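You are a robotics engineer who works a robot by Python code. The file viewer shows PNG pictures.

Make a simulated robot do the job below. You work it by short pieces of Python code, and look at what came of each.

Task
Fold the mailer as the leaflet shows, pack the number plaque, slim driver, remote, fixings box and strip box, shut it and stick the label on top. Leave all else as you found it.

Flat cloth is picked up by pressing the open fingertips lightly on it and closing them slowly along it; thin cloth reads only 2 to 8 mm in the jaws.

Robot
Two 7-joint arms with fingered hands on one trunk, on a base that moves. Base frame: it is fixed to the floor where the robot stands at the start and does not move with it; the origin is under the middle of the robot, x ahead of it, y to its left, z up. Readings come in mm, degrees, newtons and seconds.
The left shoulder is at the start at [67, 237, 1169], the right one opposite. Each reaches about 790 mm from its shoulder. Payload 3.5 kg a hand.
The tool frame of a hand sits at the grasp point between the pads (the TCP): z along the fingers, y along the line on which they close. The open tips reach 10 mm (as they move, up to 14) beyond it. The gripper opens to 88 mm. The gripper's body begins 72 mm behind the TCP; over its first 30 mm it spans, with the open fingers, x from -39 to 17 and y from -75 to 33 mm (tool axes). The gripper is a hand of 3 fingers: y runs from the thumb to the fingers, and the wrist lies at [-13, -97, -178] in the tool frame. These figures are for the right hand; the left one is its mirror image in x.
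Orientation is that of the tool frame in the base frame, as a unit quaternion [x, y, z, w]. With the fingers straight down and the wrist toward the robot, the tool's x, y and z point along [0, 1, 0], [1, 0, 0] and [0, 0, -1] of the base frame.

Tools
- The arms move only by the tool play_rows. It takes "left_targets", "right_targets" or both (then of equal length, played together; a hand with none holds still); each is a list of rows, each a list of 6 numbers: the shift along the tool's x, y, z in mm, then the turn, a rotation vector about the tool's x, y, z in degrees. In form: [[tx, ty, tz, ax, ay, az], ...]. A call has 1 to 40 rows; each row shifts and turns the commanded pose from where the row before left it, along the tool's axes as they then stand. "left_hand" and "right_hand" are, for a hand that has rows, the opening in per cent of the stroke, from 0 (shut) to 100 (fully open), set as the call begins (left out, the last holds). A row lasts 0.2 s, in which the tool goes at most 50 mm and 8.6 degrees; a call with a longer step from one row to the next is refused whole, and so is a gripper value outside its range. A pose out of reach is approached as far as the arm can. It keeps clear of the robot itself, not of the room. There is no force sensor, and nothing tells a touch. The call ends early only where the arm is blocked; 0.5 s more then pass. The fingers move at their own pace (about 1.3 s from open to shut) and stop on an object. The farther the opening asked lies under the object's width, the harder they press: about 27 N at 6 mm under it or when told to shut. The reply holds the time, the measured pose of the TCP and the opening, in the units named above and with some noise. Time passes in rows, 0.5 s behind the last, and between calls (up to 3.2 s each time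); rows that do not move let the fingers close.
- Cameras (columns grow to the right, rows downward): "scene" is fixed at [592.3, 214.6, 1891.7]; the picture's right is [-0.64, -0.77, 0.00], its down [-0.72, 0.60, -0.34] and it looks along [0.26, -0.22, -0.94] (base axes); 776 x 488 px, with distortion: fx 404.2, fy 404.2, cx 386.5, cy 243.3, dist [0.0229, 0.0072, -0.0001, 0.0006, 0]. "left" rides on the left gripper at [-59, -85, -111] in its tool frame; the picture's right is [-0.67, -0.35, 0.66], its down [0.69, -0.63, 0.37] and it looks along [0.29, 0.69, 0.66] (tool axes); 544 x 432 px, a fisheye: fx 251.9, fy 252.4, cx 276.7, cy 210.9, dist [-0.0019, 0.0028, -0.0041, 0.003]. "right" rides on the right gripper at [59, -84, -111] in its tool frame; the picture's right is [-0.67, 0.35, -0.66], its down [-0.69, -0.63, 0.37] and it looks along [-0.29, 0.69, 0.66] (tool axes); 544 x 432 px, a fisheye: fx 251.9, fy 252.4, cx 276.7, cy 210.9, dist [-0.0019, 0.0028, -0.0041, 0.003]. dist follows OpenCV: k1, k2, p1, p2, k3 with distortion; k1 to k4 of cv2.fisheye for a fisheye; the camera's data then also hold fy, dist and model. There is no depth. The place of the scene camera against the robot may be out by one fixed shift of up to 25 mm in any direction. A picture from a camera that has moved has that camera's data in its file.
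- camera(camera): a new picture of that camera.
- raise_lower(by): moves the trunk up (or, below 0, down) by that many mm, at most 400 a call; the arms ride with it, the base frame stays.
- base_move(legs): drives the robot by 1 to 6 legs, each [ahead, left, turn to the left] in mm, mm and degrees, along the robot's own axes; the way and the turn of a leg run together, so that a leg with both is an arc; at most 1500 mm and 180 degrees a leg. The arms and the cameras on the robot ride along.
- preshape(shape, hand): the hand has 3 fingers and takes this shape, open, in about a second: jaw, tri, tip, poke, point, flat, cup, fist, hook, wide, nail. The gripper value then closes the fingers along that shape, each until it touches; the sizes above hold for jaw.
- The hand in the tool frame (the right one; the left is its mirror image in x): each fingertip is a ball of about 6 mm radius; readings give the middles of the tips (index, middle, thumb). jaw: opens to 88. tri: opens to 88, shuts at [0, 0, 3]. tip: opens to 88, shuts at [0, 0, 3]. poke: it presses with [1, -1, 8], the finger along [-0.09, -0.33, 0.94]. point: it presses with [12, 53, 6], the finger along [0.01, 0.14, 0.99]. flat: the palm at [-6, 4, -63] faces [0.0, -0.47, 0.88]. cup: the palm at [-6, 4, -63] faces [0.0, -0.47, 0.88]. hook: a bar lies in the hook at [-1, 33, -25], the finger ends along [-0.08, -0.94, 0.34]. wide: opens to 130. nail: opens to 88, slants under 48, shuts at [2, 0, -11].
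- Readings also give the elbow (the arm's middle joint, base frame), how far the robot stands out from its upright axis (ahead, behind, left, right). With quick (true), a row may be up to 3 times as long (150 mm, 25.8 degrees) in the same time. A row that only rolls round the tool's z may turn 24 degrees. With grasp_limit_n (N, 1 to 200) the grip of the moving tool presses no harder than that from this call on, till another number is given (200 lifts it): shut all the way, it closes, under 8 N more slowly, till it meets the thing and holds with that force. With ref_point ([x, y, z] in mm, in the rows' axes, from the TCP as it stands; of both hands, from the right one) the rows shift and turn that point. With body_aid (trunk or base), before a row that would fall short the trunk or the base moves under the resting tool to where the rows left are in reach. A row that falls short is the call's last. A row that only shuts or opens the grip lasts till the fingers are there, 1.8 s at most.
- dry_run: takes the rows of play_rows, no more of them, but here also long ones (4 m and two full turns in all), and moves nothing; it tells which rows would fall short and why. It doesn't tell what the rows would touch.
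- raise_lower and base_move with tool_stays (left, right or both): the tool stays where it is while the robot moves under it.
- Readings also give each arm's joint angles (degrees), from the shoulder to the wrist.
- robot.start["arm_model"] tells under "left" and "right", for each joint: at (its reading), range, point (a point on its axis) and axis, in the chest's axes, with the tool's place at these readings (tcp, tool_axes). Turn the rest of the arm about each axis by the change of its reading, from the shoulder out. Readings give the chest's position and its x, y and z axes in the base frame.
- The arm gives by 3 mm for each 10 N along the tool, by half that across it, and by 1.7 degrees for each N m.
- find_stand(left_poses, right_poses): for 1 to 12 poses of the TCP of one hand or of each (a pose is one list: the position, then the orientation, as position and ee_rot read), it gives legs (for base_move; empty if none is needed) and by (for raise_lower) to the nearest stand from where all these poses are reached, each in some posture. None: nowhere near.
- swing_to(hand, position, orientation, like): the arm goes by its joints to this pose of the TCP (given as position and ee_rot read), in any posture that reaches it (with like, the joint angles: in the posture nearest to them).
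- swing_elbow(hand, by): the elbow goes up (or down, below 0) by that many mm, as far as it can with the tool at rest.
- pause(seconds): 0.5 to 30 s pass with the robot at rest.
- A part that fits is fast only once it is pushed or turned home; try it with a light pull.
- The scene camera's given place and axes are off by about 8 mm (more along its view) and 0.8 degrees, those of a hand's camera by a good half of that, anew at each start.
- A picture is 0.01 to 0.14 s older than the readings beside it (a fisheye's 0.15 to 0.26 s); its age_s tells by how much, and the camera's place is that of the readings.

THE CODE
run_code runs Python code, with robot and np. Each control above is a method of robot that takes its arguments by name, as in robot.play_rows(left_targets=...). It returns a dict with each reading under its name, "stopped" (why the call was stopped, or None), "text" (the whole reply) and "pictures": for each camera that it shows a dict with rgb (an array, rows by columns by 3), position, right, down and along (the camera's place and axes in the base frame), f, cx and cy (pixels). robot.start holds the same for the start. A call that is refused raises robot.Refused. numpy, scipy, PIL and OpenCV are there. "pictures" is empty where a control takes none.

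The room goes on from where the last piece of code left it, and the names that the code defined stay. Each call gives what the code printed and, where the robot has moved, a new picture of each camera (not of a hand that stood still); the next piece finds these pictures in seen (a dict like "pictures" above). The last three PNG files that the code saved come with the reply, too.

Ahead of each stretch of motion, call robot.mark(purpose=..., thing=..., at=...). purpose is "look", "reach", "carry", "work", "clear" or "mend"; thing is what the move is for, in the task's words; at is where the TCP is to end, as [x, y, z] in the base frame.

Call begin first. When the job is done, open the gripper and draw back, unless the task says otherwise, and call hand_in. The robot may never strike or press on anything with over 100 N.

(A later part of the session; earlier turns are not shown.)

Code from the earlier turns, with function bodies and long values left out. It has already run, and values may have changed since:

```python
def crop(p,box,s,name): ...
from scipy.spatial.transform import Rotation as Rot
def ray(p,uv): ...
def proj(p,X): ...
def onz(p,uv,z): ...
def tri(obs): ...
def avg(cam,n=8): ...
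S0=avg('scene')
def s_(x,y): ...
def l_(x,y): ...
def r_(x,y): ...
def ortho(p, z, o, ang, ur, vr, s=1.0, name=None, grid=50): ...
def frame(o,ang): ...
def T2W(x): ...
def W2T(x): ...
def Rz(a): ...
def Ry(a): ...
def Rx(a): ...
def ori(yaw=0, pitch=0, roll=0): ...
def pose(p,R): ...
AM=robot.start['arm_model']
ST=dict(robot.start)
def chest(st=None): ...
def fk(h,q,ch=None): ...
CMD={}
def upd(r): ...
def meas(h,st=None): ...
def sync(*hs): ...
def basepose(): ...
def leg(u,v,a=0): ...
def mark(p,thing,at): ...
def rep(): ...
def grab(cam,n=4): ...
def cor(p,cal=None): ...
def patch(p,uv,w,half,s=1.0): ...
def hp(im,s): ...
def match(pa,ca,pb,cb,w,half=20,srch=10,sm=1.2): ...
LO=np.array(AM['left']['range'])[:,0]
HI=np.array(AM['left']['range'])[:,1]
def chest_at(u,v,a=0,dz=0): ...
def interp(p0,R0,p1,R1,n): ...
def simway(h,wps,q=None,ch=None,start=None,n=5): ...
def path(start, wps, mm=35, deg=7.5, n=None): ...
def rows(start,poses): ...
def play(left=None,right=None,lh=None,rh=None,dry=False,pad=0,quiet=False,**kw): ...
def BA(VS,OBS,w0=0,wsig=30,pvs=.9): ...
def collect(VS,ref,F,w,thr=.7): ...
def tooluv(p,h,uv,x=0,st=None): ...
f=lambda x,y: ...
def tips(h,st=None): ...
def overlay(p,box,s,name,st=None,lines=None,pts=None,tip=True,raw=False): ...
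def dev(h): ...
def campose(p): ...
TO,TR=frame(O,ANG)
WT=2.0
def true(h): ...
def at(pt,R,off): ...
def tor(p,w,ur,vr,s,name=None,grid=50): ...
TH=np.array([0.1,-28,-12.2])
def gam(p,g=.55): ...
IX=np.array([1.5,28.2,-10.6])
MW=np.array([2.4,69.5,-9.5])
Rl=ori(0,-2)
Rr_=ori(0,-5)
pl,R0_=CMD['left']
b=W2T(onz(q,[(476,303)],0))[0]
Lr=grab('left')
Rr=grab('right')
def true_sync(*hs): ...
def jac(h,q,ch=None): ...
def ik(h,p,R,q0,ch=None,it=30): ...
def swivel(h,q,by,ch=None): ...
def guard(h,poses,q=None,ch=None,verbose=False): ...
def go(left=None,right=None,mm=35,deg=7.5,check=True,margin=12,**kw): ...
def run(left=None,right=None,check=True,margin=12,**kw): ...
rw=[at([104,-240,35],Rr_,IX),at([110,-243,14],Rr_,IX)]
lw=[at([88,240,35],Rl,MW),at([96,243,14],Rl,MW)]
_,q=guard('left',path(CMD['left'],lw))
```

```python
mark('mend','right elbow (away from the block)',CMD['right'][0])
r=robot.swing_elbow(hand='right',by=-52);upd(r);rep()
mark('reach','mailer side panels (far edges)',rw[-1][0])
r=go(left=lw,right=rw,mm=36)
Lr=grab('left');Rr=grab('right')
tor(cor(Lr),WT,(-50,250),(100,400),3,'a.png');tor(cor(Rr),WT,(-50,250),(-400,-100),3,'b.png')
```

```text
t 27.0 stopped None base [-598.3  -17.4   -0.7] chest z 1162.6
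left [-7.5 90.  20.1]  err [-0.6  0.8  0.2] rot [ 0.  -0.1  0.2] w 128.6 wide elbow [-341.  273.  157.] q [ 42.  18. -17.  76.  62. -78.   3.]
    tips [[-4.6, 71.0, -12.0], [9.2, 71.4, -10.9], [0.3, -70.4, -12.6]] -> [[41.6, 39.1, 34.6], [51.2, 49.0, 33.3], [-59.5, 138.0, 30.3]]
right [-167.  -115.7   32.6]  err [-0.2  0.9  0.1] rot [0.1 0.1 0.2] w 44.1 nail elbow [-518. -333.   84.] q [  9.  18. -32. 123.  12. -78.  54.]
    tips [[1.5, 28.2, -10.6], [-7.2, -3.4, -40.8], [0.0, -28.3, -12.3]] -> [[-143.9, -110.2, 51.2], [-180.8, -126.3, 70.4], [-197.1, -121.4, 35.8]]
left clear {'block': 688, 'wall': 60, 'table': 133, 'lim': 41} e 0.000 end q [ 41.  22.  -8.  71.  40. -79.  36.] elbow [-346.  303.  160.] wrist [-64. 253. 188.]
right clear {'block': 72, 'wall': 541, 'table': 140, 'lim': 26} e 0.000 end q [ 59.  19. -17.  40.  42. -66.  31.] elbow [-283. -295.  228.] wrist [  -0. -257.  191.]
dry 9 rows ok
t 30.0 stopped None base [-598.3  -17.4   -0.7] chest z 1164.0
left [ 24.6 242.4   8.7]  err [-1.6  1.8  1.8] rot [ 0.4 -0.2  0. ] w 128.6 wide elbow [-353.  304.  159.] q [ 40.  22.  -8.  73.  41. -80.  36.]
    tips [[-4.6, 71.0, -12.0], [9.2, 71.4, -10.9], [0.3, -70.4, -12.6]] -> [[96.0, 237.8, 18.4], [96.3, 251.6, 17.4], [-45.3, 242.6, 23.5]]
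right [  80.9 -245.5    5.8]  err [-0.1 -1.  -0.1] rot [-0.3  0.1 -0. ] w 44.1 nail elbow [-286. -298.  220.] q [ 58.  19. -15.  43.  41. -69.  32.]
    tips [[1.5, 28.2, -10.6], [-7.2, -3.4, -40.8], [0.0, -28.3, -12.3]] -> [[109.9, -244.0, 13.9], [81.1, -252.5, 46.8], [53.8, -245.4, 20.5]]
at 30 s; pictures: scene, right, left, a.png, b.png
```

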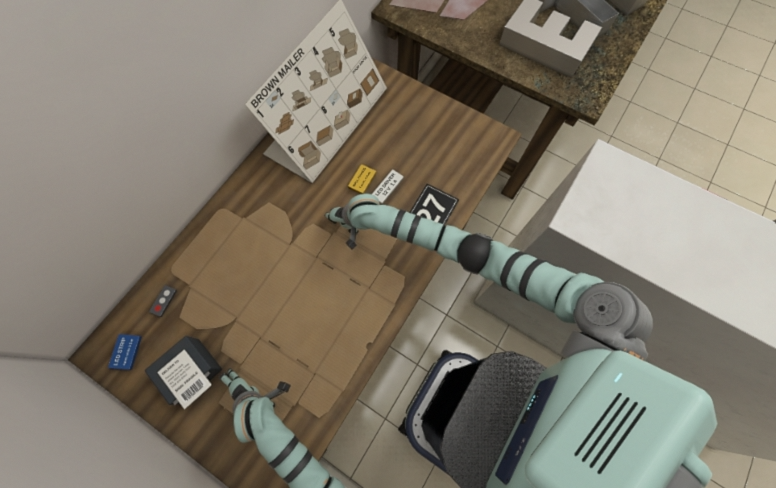

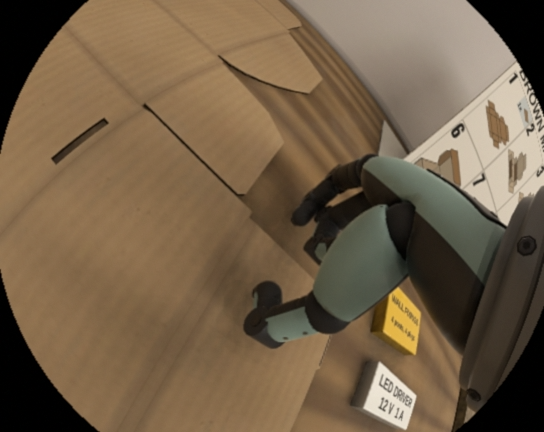

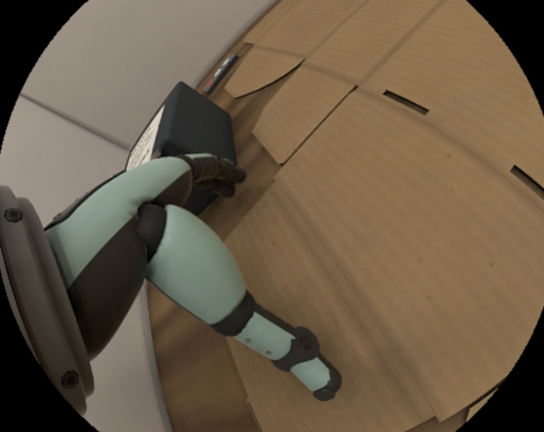

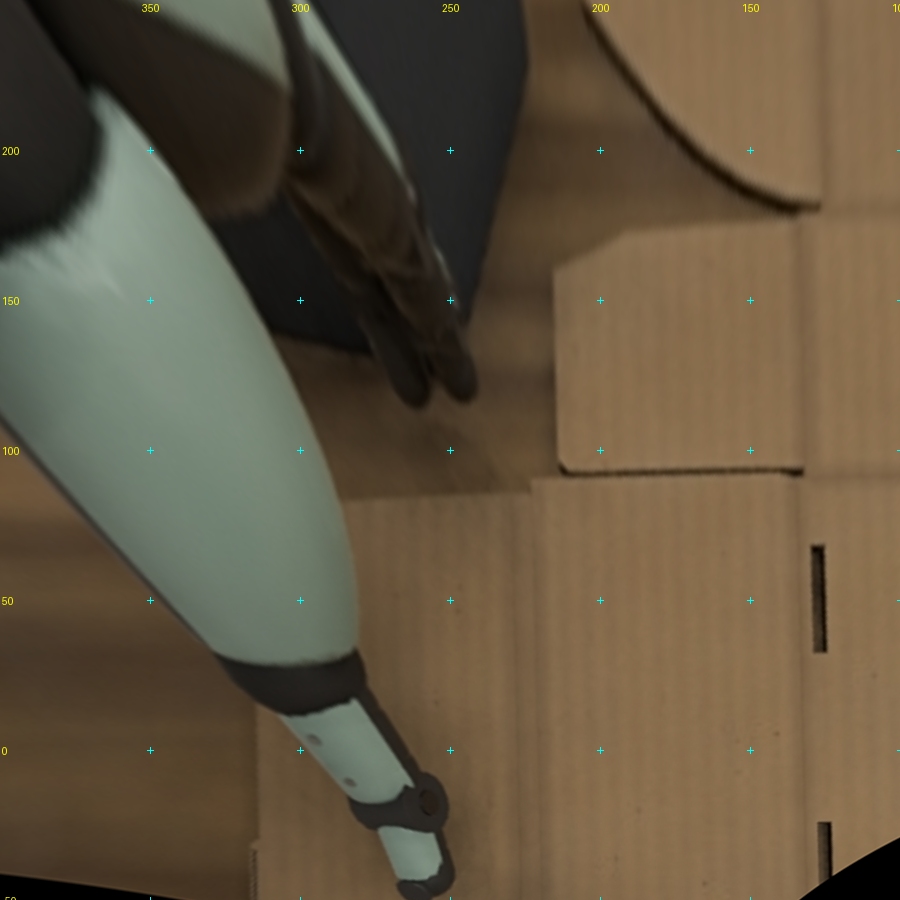

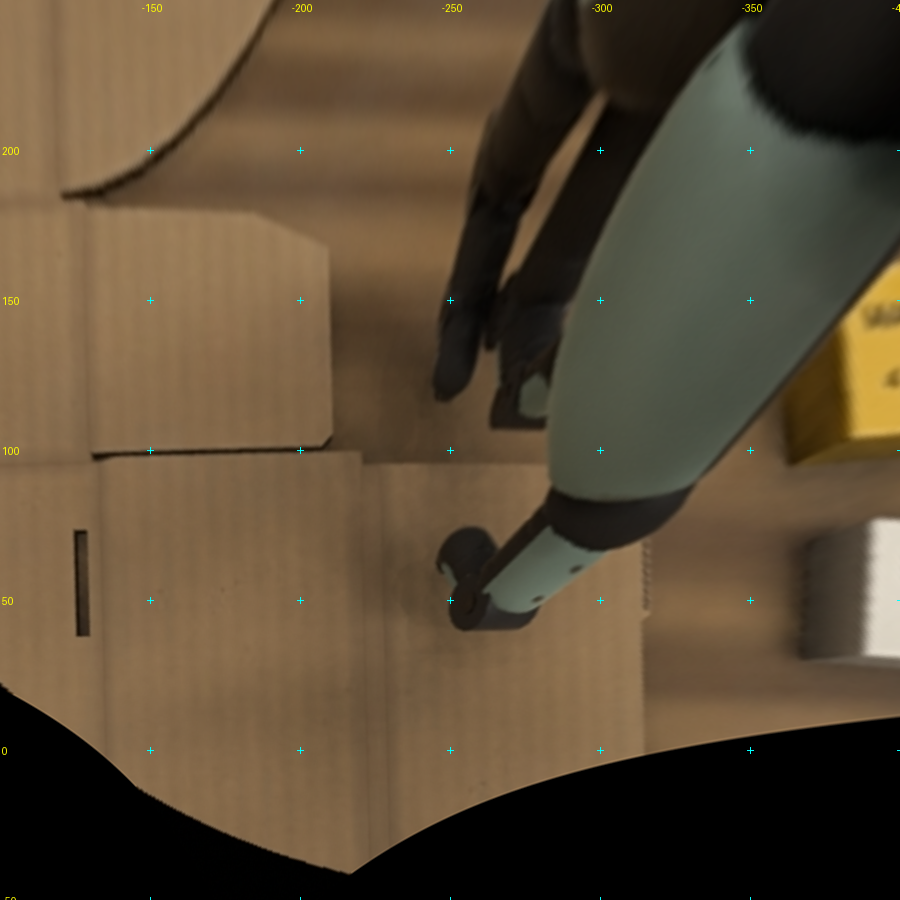

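```python
mark('work','mailer (draw it to the table edge)',[-130,-243,-6])
zl,zr=-0.5,2.5
lw=[(*at([96,243,zl],Rl,MW),7),(*at([88,243,zl],Rl,MW),5),(*at([45,243,zl],Rl,MW),15)]
rw=[(*at([109,-243,zr],Rr_,IX),6),(*at([97,-243,zr],Rr_,IX),7),(*at([44,-243,zr],Rr_,IX),18)]
r=go(left=lw,right=rw)
Sr=grab('scene');tor(cor(Sr),WT,(-330,400),(-380,380),1.5,'c.png')
Rr=grab('right');overlay(gam(Rr),(230,160,370,360),6,'a.png',tip=False)
```

```text
left clear {'block': 710, 'wall': 50, 'table': 139, 'lim': 44} e 0.000 end q [ 30.  22.  -8.  84.  40. -83.  39.] elbow [-393.  314.  132.] wrist [-115.  253.  174.]
right clear {'block': 91, 'wall': 630, 'table': 140, 'lim': 35} e 0.000 end q [ 42.  21. -14.  69.  41. -80.  41.] elbow [-344. -328.  164.] wrist [ -66. -257.  180.]
dry 7 rows ok
t 31.8 stopped None base [-598.3  -17.4   -0.7] chest z 1163.6
left [-24.9 242.1  -6.3]  err [-0.1  1.5  1.3] rot [ 0.3 -0.3 -0.1] w 129.4 wide elbow [-399.  319.  133.] q [ 30.  22.  -8.  86.  40. -84.  40.]
    tips [[-4.8, 70.9, -13.2], [8.8, 71.3, -11.4], [0.3, -70.4, -12.6]] -> [[46.3, 237.1, 4.8], [46.7, 250.7, 3.1], [-94.9, 242.4, 8.3]]
right [  13.6 -245.5   -4.6]  err [-1.4 -1.   1. ] rot [-0.1 -0.1 -0. ] w 44.1 nail elbow [-347. -334.  162.] q [ 42.  22. -15.  71.  42. -81.  43.]
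    tips [[1.1, 27.4, -11.8], [-7.2, -3.4, -40.8], [0.0, -28.3, -12.3]] -> [[41.9, -244.4, 4.8], [13.7, -252.6, 36.4], [-13.5, -245.4, 10.1]]
at 32 s; pictures: scene, right, left, c.png, a.png
```

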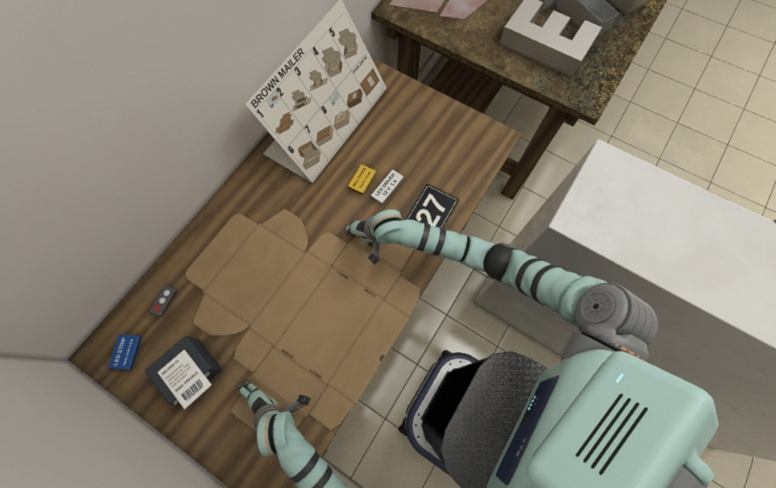

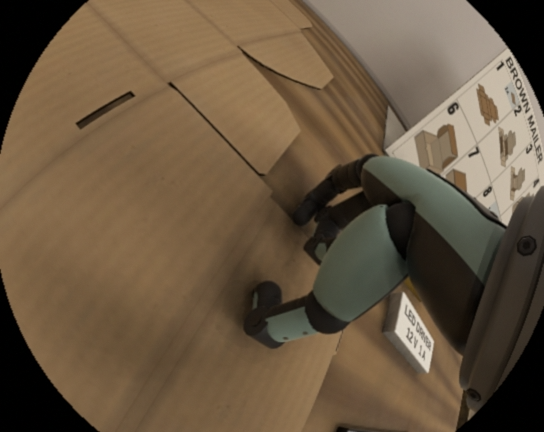

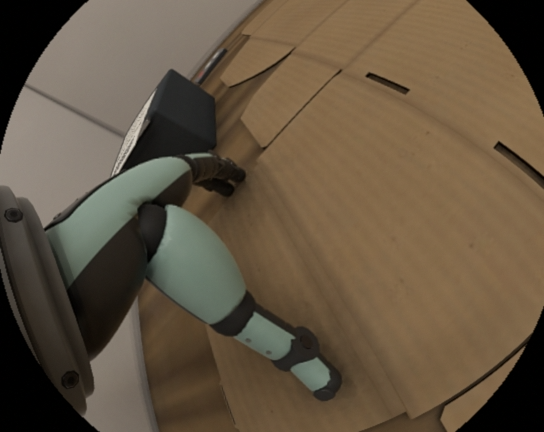

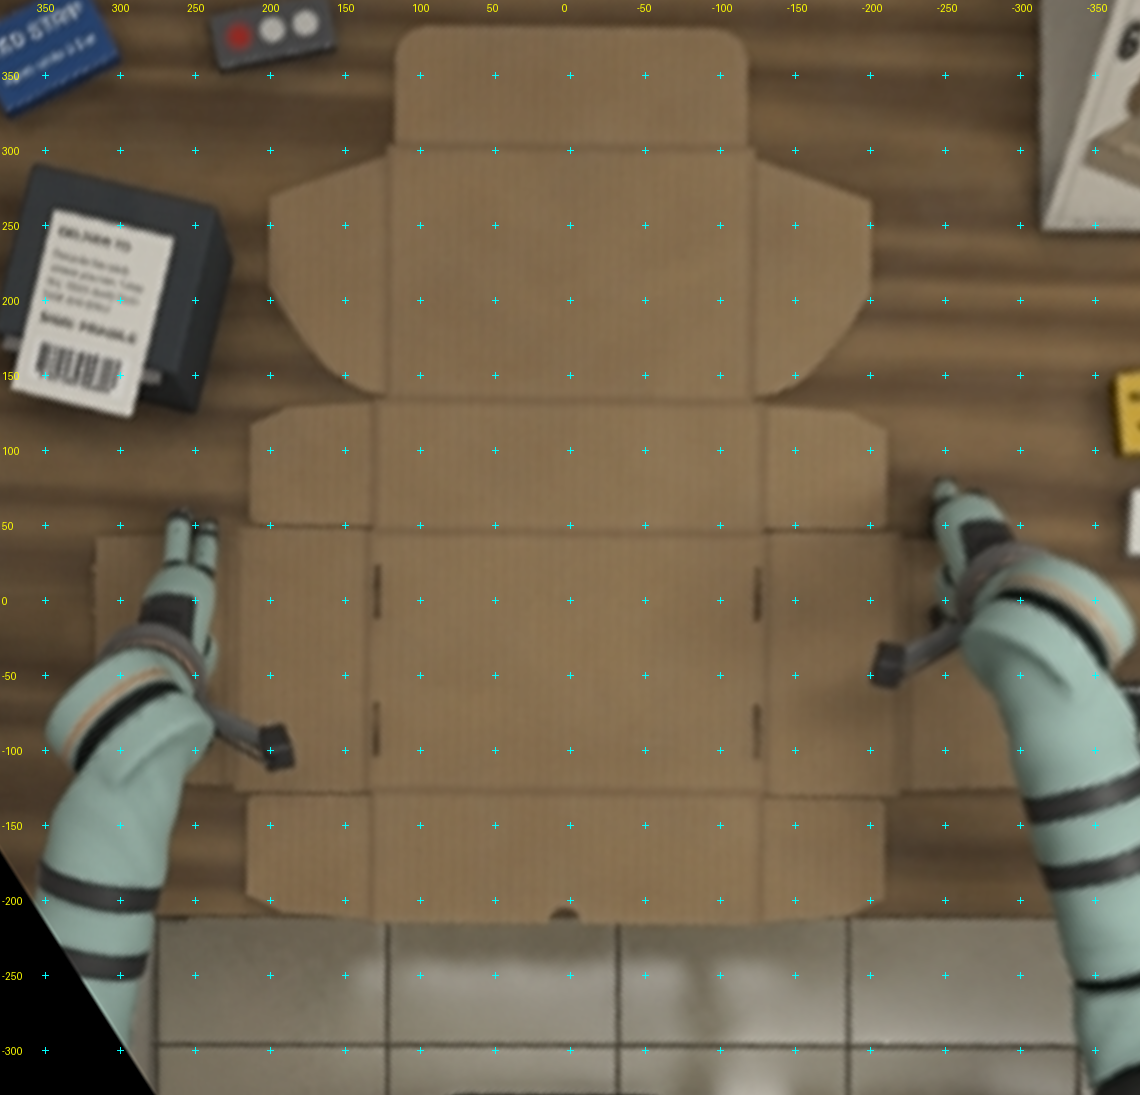

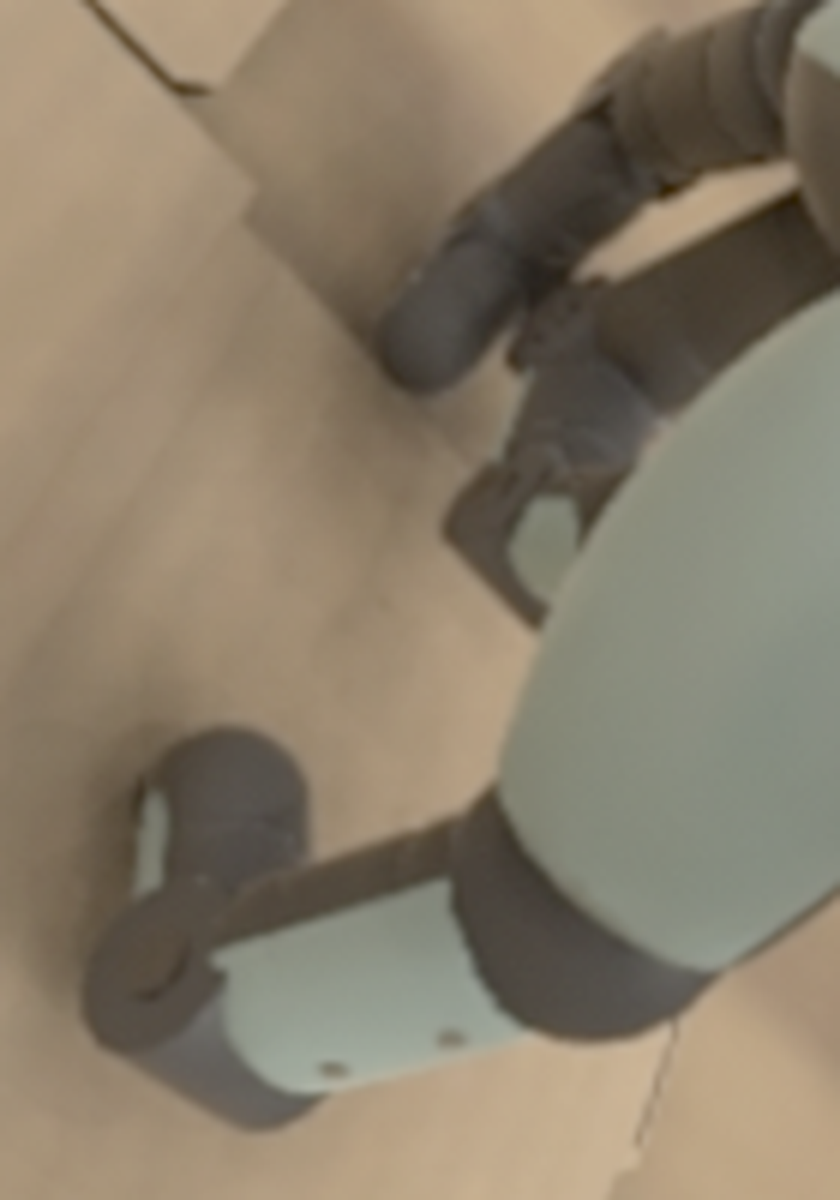

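```python
mark('work','mailer (draw it to the table edge)',[-130,-243,-6])
lw=[(*at([-95,243,zl],Rl,MW),24),(*at([-104,243,zl],Rl,MW),9),(*at([-100,243,zl+3],Rl,MW),6),(*at([-98,240,40],Rl,MW),30)]
rw=[(*at([-93,-243,zr],Rr_,IX),23.5),(*at([-102,-243,zr],Rr_,IX),9),(*at([-98,-243,zr+3],Rr_,IX),6),(*at([-96,-240,43],Rr_,IX),30)]
r=go(left=lw,right=rw)
Sr=grab('scene');tor(cor(Sr),WT,(-420,280),(-380,380),1.7,'c.png')
```

```text
left clear {'block': 725, 'wall': 31, 'table': 165, 'lim': 21} e 0.001 end q [   9.   22.   -5.  122.   46. -104.   50.] elbow [-508.  330.   96.] wrist [-258.  250.  214.]
right clear {'block': 41, 'wall': 627, 'table': 143, 'lim': 32} e 0.001 end q [  20.   23.  -11.  112.   49. -107.   57.] elbow [-450. -360.  111.] wrist [-206. -254.  220.]
dry 9 rows ok
t 34.7 stopped None base [-598.3  -17.4   -0.7] chest z 1163.3
left [-169.9  237.6   34.9]  err [-2.2 -0.   2. ] rot [ 0.3 -0.1 -0.1] w 129.0 wide elbow [-508.  328.   94.] q [   8.   21.   -4.  124.   46. -106.   50.]
    tips [[-5.1, 70.7, -12.2], [9.5, 71.5, -10.7], [0.3, -70.4, -12.6]] -> [[-98.9, 232.3, 44.7], [-98.1, 246.9, 43.2], [-239.9, 237.9, 49.9]]
right [-124.9 -242.7   35.5]  err [ 0.2 -1.2  0.6] rot [-0.1  0.  -0.2] w 44.0 nail elbow [-453. -357.  105.] q [  20.   22.  -11.  113.   48. -109.   57.]
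    tips [[1.1, 27.4, -11.8], [-7.2, -3.4, -40.8], [0.0, -28.3, -12.3]] -> [[-96.5, -241.7, 44.9], [-124.7, -249.9, 76.5], [-152.0, -242.6, 50.2]]
at 35 s; pictures: scene, right, left, c.png
```

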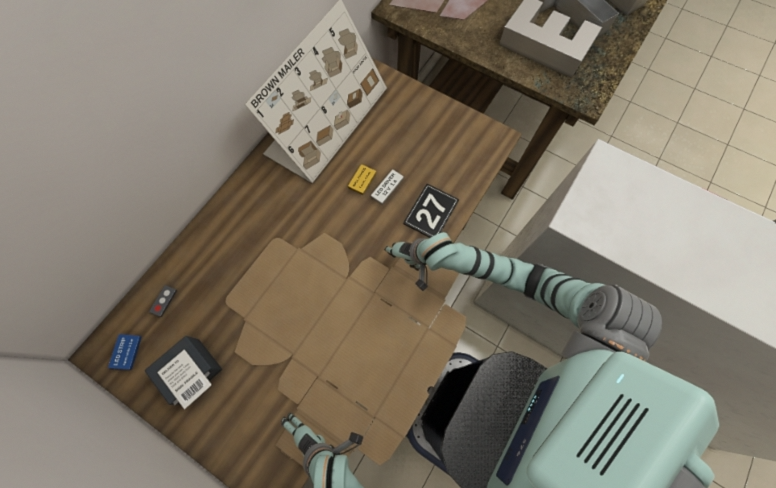

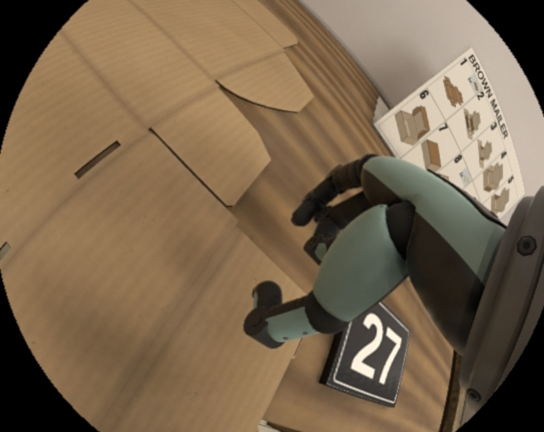

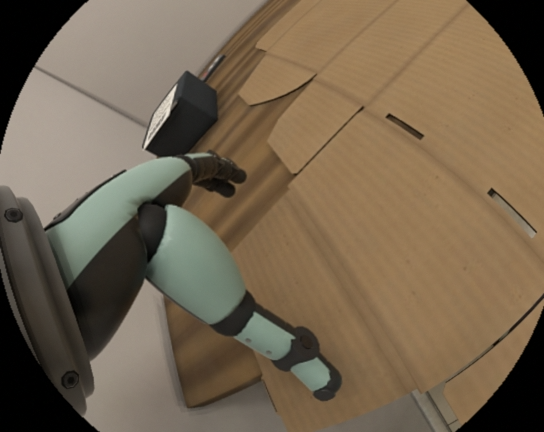

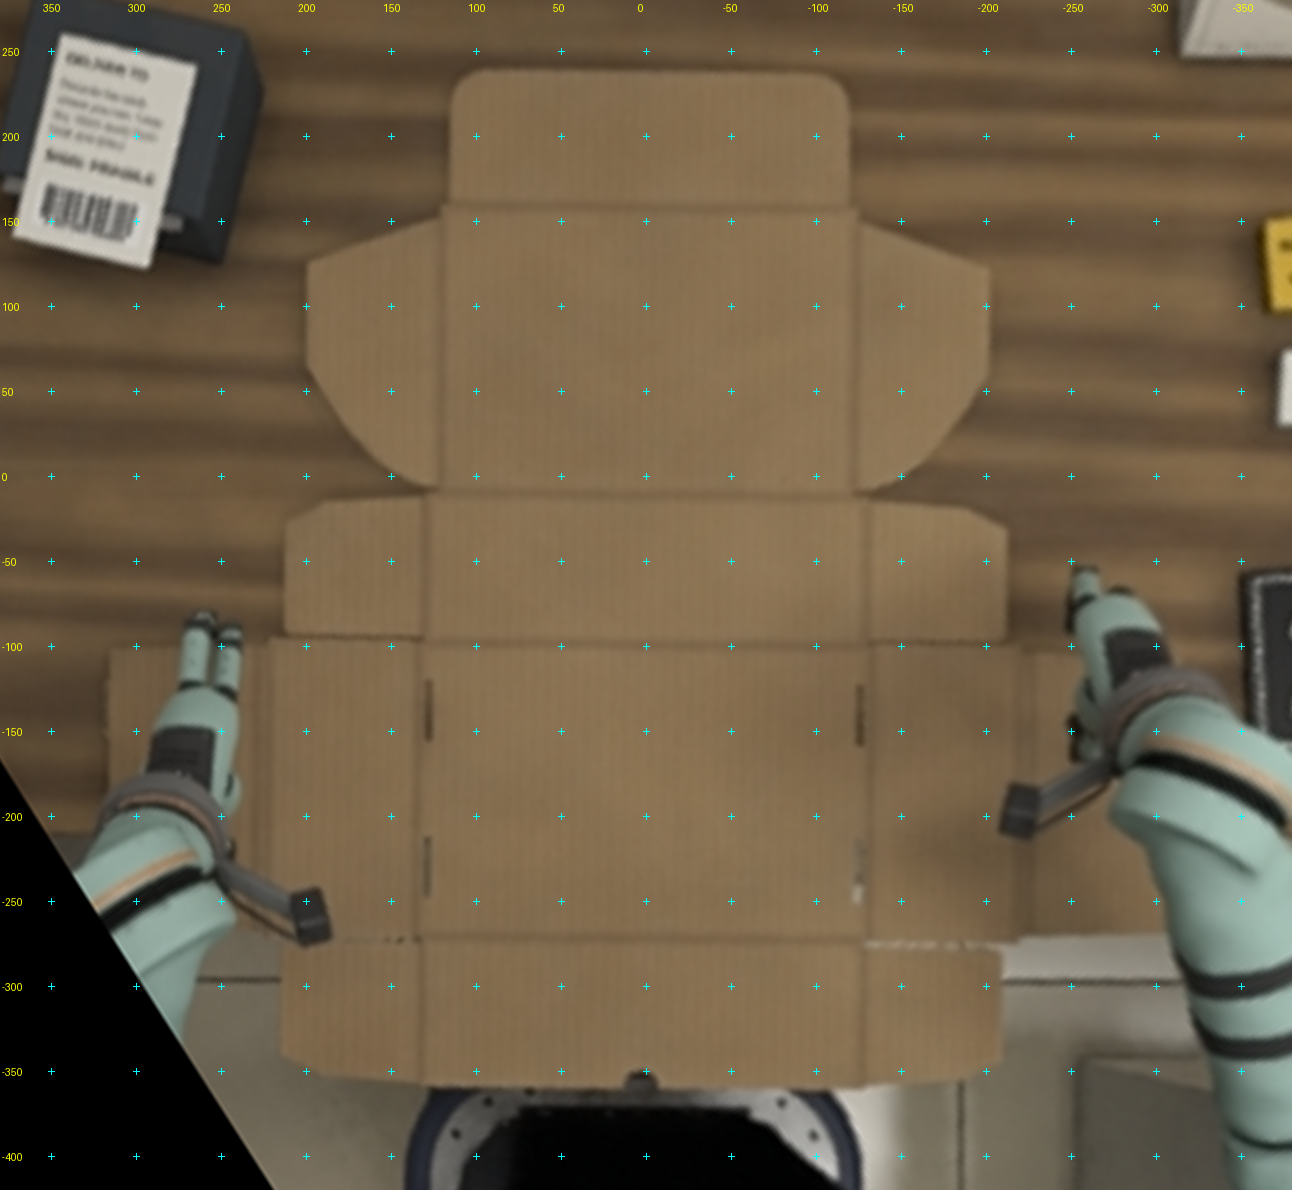

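```python
BX=dict(u=-185.5,v=0.5,a=-0.5)
def B(p): return np.array([BX['u'],BX['v'],0])+Rz(BX['a'])@np.array(p,float)
def BR(R): return Rz(BX['a'])@R
def bat(pt,R,off=(0,0,0)): return at(B(pt),BR(R),off)
def drive(u,v,a=0,**kw):
    l=leg(u,v,a);th=np.radians(l[2])
    if abs(th)>1e-3:
        M=np.array([[np.sin(th),-(1-np.cos(th))],[1-np.cos(th),np.sin(th)]])/th;l[:2]=[float(x) for x in np.linalg.solve(M,l[:2])]
    r=robot.base_move(legs=[l],**kw);upd(r)
    if r['stopped']: print('!!',r['text'])
    return r
# plan from the new stand first
ch=chest_at(-715,-17,-0.7);sh=np.array([-117,0,0])
Rh=ori(-52,1,-12);Rg=ori(15,30)
HW=np.array([4.6,0,-11.5])
lw=[bat([-15,50,40],Rh,HW),bat([-15,48,14],Rh,HW)]
rw=[bat([-185,-120,50],ori(12,22),TH),bat([-194,-88,15],Rg,TH),bat([-190,-80,-10],Rg,TH),bat([-157,-75,-10],Rg,TH)]
def farc(a,r=69,off=8): 
    a=np.radians(a);return [-86.5-r*np.cos(a)-off*np.sin(a),-75,1+r*np.sin(a)-off*np.cos(a)]
guard('left',path((CMD['left'][0]+sh,CMD['left'][1]),lw),ch=ch)
guard('right',path((CMD['right'][0]+sh,CMD['right'][1]),rw+[bat(farc(a),Rg,TH) for a in range(10,111,10)]),ch=ch)
mark('reach','mailer front wall',rw[-1][0])
drive(-715,-17,-0.7);true_sync();rep()
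lw+=[(*bat([-15,48,3],Rh,HW),6)]
r=go(left=lw,right=rw,mm=28)
Sr=grab('scene');tor(cor(Sr),WT,(-420,280),(-380,380),1.5,'c.png')
```

```text
left clear {'block': 671, 'wall': 39, 'table': 224, 'lim': 21} e 0.000 end q [ 36.  14. -15.  85.  75. -92.   6.] elbow [-485.  265.  113.] wrist [-227.  154.  173.]
right clear {'block': 53, 'wall': 494, 'table': 299, 'lim': 8} e 0.001 end q [ 20.  17. -36. 117.   4. -70.  57.] elbow [-573. -321.   78.] wrist [-391. -122.  178.]
t 36.5 stopped None base [-717.5  -18.8   -0.7] chest z 1162.2
left [-285.   239.3   35. ]  err [-0.7  0.3 -0.1] rot [0. 0. 0.] w 129.0 wide elbow [-622.  328.   97.] q [   8.   21.   -4.  124.   46. -106.   50.]
    tips [[-5.1, 70.7, -12.2], [9.5, 71.5, -10.7], [0.3, -70.4, -12.6]] -> [[-213.9, 233.9, 44.8], [-213.1, 248.6, 43.4], [-354.9, 239.7, 49.9]]
right [-240.9 -241.4   35. ]  err [-0.4 -0.3  0.7] rot [0. 0. 0.] w 44.0 nail elbow [-567. -357.  109.] q [  20.   22.  -11.  113.   48. -109.   58.]
    tips [[1.1, 27.4, -11.8], [-7.2, -3.4, -40.8], [0.0, -28.3, -12.3]] -> [[-212.5, -240.4, 44.4], [-240.7, -248.5, 76.0], [-268.0, -241.3, 49.7]]
left clear {'block': 672, 'wall': 36, 'table': 231, 'lim': 23} e 0.000 end q [ 35.  14. -17.  81.  74. -86.   1.] elbow [-490.  266.  128.] wrist [-227.  154.  162.]
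right clear {'block': 52, 'wall': 494, 'table': 317, 'lim': 11} e 0.000 end q [  3.  19. -44. 115. -21. -54.  64.] elbow [-672. -332.   83.] wrist [-478. -121.   99.]
dry 11 rows ok
t 39.2 stopped None base [-717.3  -18.8   -0.7] chest z 1161.9
left [-204.3   43.1   -5.9]  err [ 1.2 -1.1  1.4] rot [-0.2 -0.2 -0.1] w 129.5 wide elbow [-488.  264.  125.] q [ 35.  14. -17.  82.  74. -87.   1.]
    tips [[-5.1, 70.7, -12.2], [9.4, 73.4, -12.1], [0.3, -70.4, -12.6]] -> [[-163.5, -14.3, 8.6], [-150.5, -7.8, 5.6], [-244.9, 101.0, 4.8]]
right [-314.2  -66.7   -5.7]  err [-0.5 -1.1  0.9] rot [0.2 0.  0.1] w 44.4 nail elbow [-675. -334.   81.] q [  2.  18. -44. 116. -21. -54.  64.]
    tips [[1.1, 27.4, -11.8], [-7.2, -3.4, -40.8], [0.2, -29.2, -11.6]] -> [[-297.2, -61.2, 18.2], [-335.0, -79.6, 27.9], [-344.4, -74.3, -10.3]]
at 39 s; pictures: scene, right, left, c.png
```

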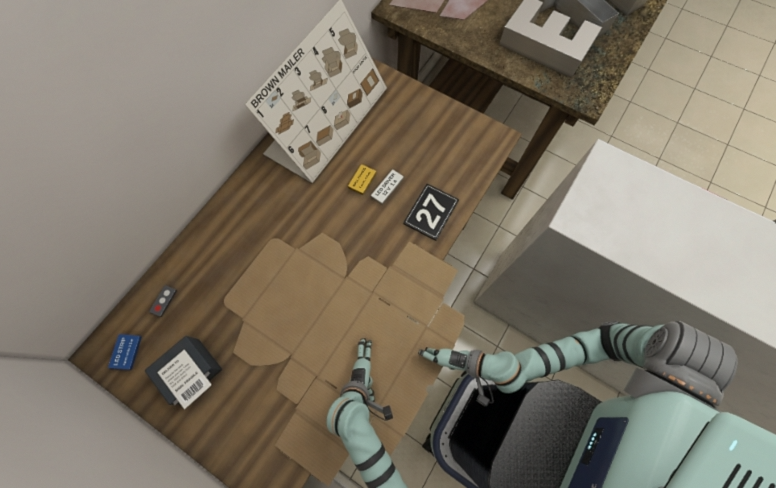

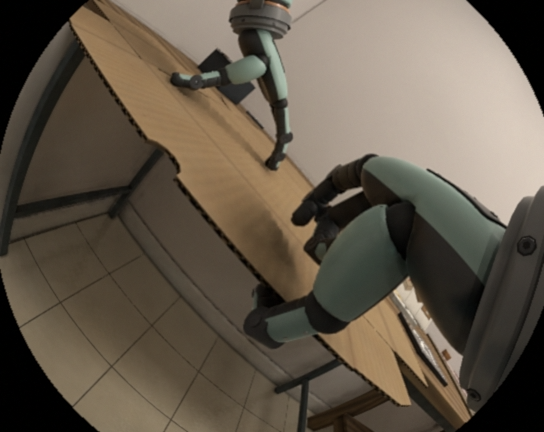

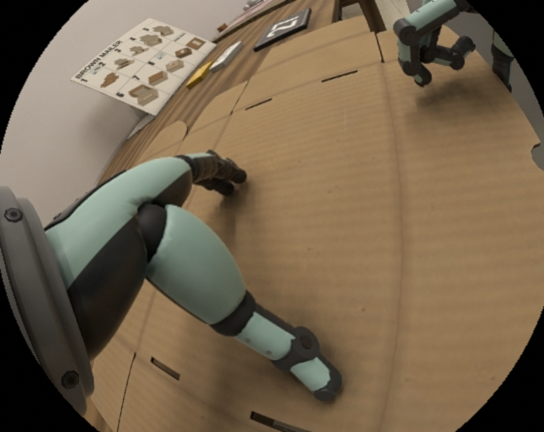

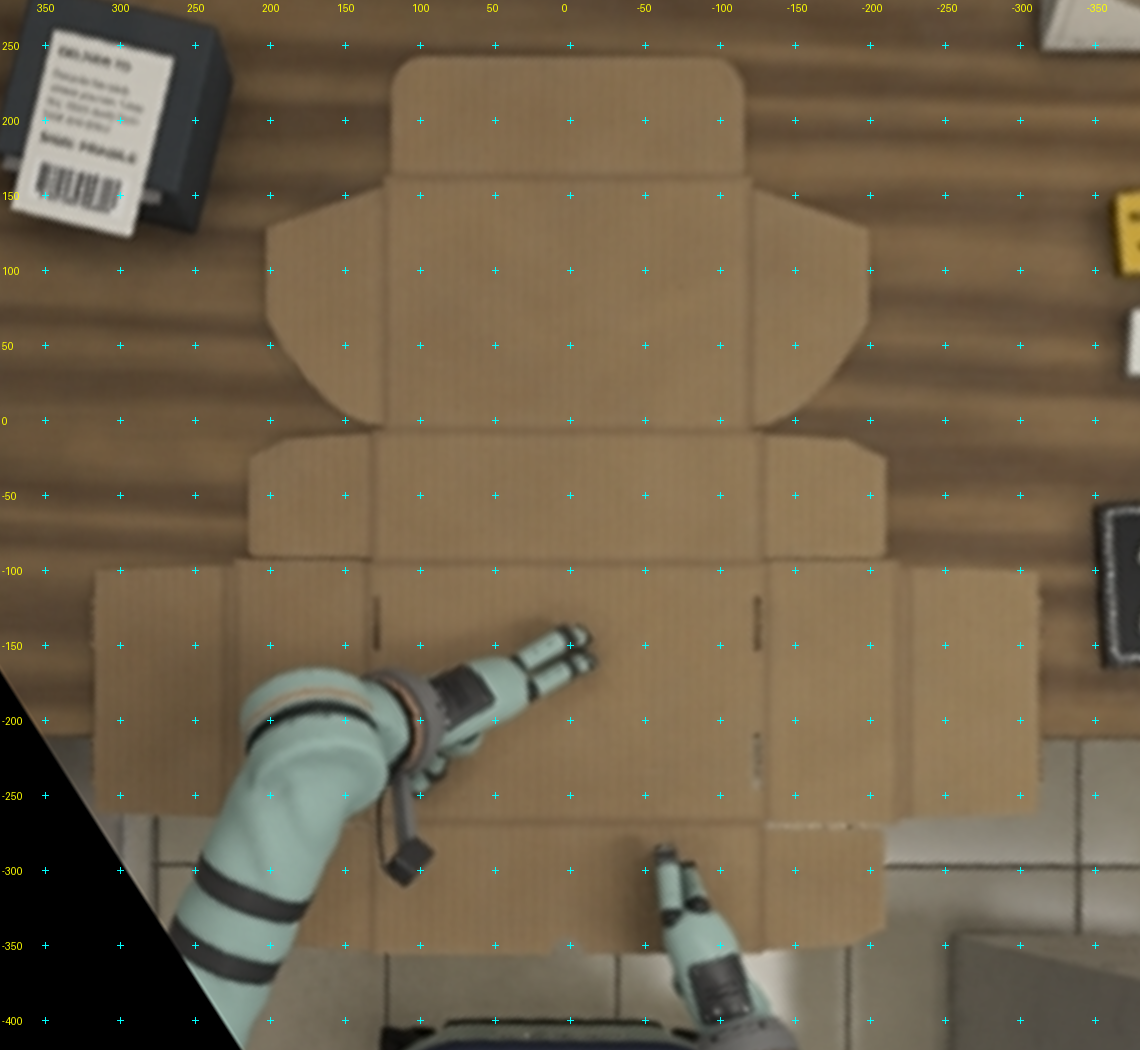

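```python
BX.update(u=-181.3,v=1.5,a=-0.2)
mark('work','mailer front wall',B([-80,-75,70]))
Rh=ori(-52,-0.5,-12)
lw=[at(CMD['left'][0]+CMD['left'][1]@HW+[0,0,-2.5],BR(Rh),HW)]
rp=path(CMD['right'],[bat([-158,-75,-13],Rg,TH)],4)+[bat(farc(a),Rg,TH) for a in list(range(0,96,8))+[100,100,100,92,80,66,55]]
lp=path(CMD['left'],lw,2)
r=run(left=lp,right=rp)
Sr=grab('scene');tor(cor(Sr),WT,(-420,280),(-380,380),1.5,'c.png')
```

```text
left clear {'block': 670, 'wall': 100, 'table': 233, 'lim': 36} e 0.000 end q [ 36.  14. -17.  80.  73. -87.   2.] elbow [-487.  264.  130.] wrist [-225.  150.  162.]
right clear {'block': 74, 'wall': 494, 'table': 315, 'lim': 21} e 0.001 end q [  9.  17. -40. 122.  -6. -65.  58.] elbow [-634. -327.   83.] wrist [-449. -122.  162.]
dry 21 rows ok
t 43.9 stopped None base [-717.2  -18.8   -0.7] chest z 1161.3
left [-203.7   42.    -3.5]  err [ 1.9 -2.5  6.3] rot [-1.6 -1.2  0.2] w 129.3 wide elbow [-488.  264.  125.] q [ 35.  14. -17.  82.  73. -86.   2.]
    tips [[-5.1, 70.7, -12.2], [8.8, 71.3, -11.1], [0.3, -70.4, -12.6]] -> [[-162.3, -14.9, 11.4], [-151.3, -7.2, 7.4], [-245.0, 99.5, 6.9]]
right [-286.1  -66.1   58.4]  err [-1.2 -0.7  2. ] rot [ 0.1 -0.   0.2] w 44.1 nail elbow [-633. -330.   83.] q [ 10.  18. -41. 123.  -6. -66.  58.]
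    tips [[1.1, 27.4, -11.8], [-7.2, -3.4, -40.8], [0.2, -29.2, -11.6]] -> [[-269.1, -60.5, 82.3], [-306.7, -79.1, 92.0], [-316.1, -73.9, 53.8]]
at 44 s; pictures: scene, right, c.png
```

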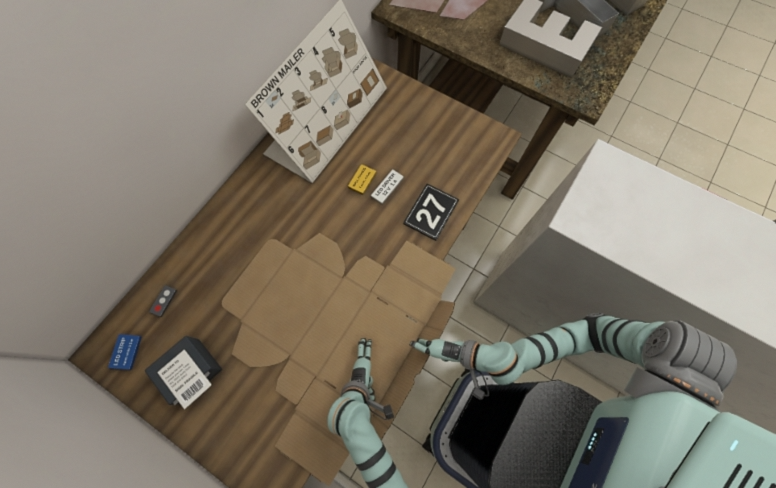

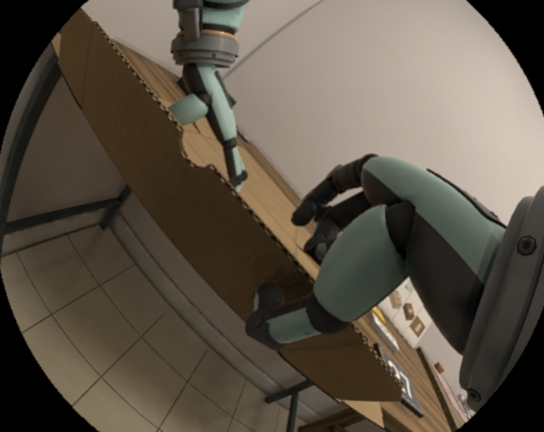

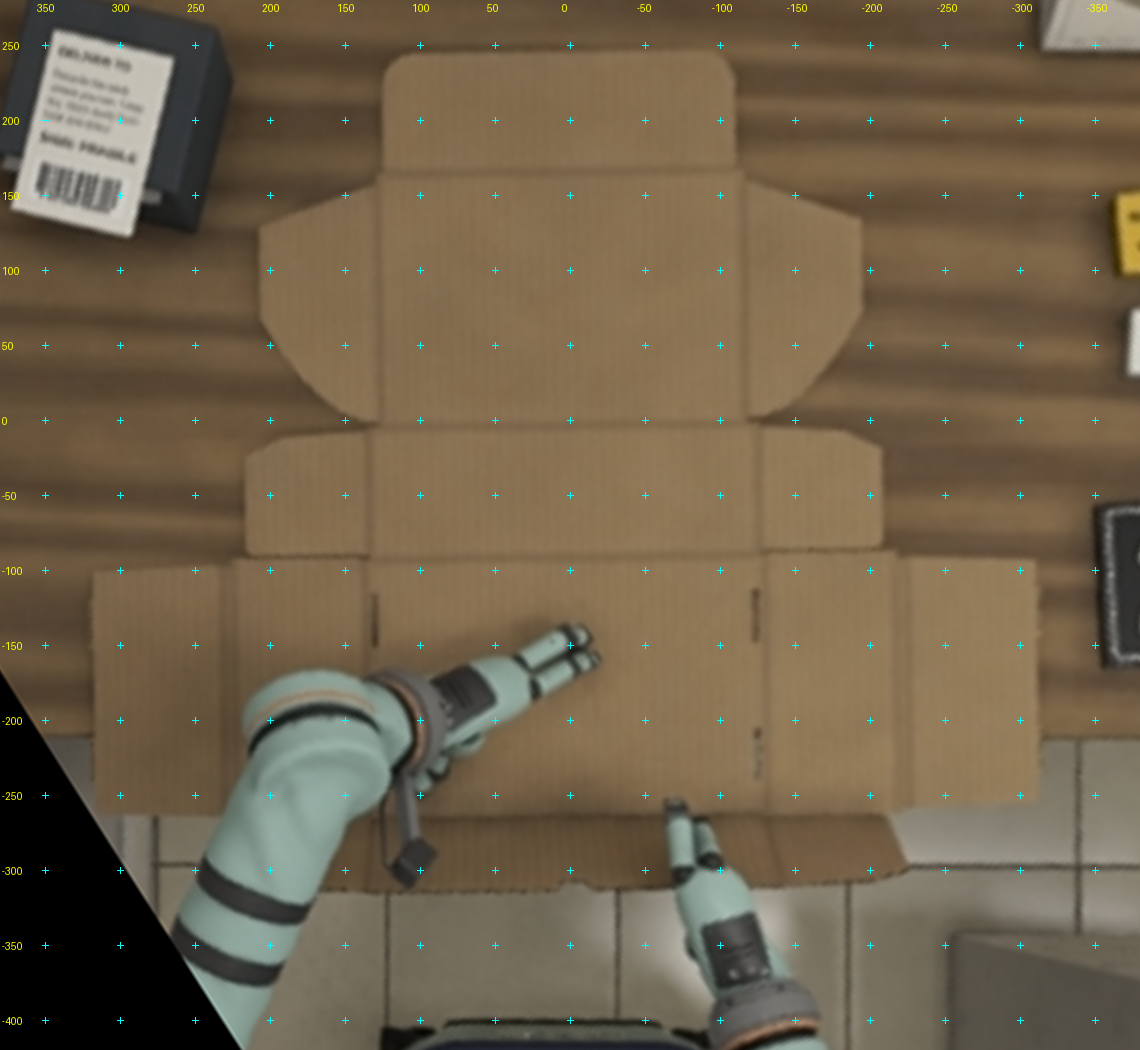

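```python
def Rax(ax,a): return Rot.from_rotvec(np.radians(a)*np.array(ax,float)).as_matrix()
ANGS=dict(front=0,back=0,lid=0,tuck=0,fl=0,fr=0,bl=0,br=0,ll=0,lr=0,ol=0,sl=0,il=0,orr=0,sr=0,ir=0)
def model(A=None,bx=None,tilt=0):
    A={**ANGS,**(A or {})};bx=bx or BX;out={}
    def hinge(T,p,ax,a):
        R=Rax(ax,a);p=np.array([p[0],p[1],1.5]);M=np.eye(4);M[:3,:3]=R;M[:3,3]=p-R@p;return T@M
    T0=np.eye(4);T0[:3,:3]=Rz(bx['a']);T0[:3,3]=[bx['u'],bx['v'],0]
    T0=hinge(np.eye(4),(-211,0),(0,-1,0),bx.get('t',tilt))@T0
    def put(n,T,pl):
        pl=np.array(pl,float);pl=np.c_[pl,np.full(len(pl),2.5)];X=pl@T[:3,:3].T+T[:3,3];out[n]=np.r_[X,X[:1]];out['T'+n]=T
    put('base',T0,[(-86.5,-133),(-86.5,133),(86.5,133),(86.5,-133)])
    Tf=hinge(T0,(-86.5,0),(0,1,0),A['front']);put('front',Tf,[(-86.5,-129.5),(-174,-129.5),(-174,-11),(-164,0),(-174,11),(-174,129.5),(-86.5,129.5)])
    Tb=hinge(T0,(86.5,0),(0,-1,0),A['back']);put('back',Tb,[(86.5,-129.5),(174.5,-129.5),(174.5,129.5),(86.5,129.5)])
    Tl=hinge(Tb,(174.5,0),(0,-1,0),A['lid']);put('lid',Tl,[(174.5,-122),(343.5,-122),(343.5,122),(174.5,122)])
    Tt=hinge(Tl,(343.5,0),(0,-1,0),A['tuck']);put('tuck',Tt,[(343.5,-117.5),(405,-117.5),(418,-111),(423.5,-98),(423.5,98),(418,111),(405,117.5),(343.5,117.5)])
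    for s,n in((1,'l'),(-1,'r')):
        for sg,m,T in((-1,'f',Tf),(1,'b',Tb)):
            put(m+n,hinge(T,(0,s*129.5),(s,0,0),A[m+n]),[(sg*x,s*y) for x,y in[(89.5,129.5),(89.5,212),(156,212),(168,187),(172,129.5)]])
        put('l'+n,hinge(Tl,(0,s*122),(s,0,0),A['l'+n]),[(x,s*y) for x,y in[(177,122),(180,140),(190,157),(208,174),(250,200.5),(310,200.5),(337,122)]])
        o='ol' if s>0 else 'orr'
        To=hinge(T0,(0,s*133),(s,0,0),A[o]);put(o,To,[(-87,s*133),(-87,s*221),(87,s*221),(87,s*133)])
        Ts=hinge(To,(0,s*221),(s,0,0),A['s'+n]);Ti=hinge(Ts,(0,s*228.5),(s,0,0),A['i'+n])
        put('i'+n,Ti,[(-83,s*228.5),(-81,s*314),(81,s*314),(83,s*228.5)])
    return out
def lines(A=None,bx=None,only=None): return [v for k,v in model(A,bx).items() if k[0]!='T' and(only is None or k in only)]
BX.update(u=-177.8,v=2,a=0.9);ANGS['front']=57
Rr=grab('right');Lr=grab('left')
overlay(Sr,(210,220,480,488),4.5,'a.png',lines=lines());overlay(gam(Rr,.7),(0,0,544,432),2.5,'b.png',lines=lines());overlay(Lr,(0,0,544,432),2.5,'c.png',lines=lines())
```

```text
at 44 s; pictures: a.png, b.png, c.png
```

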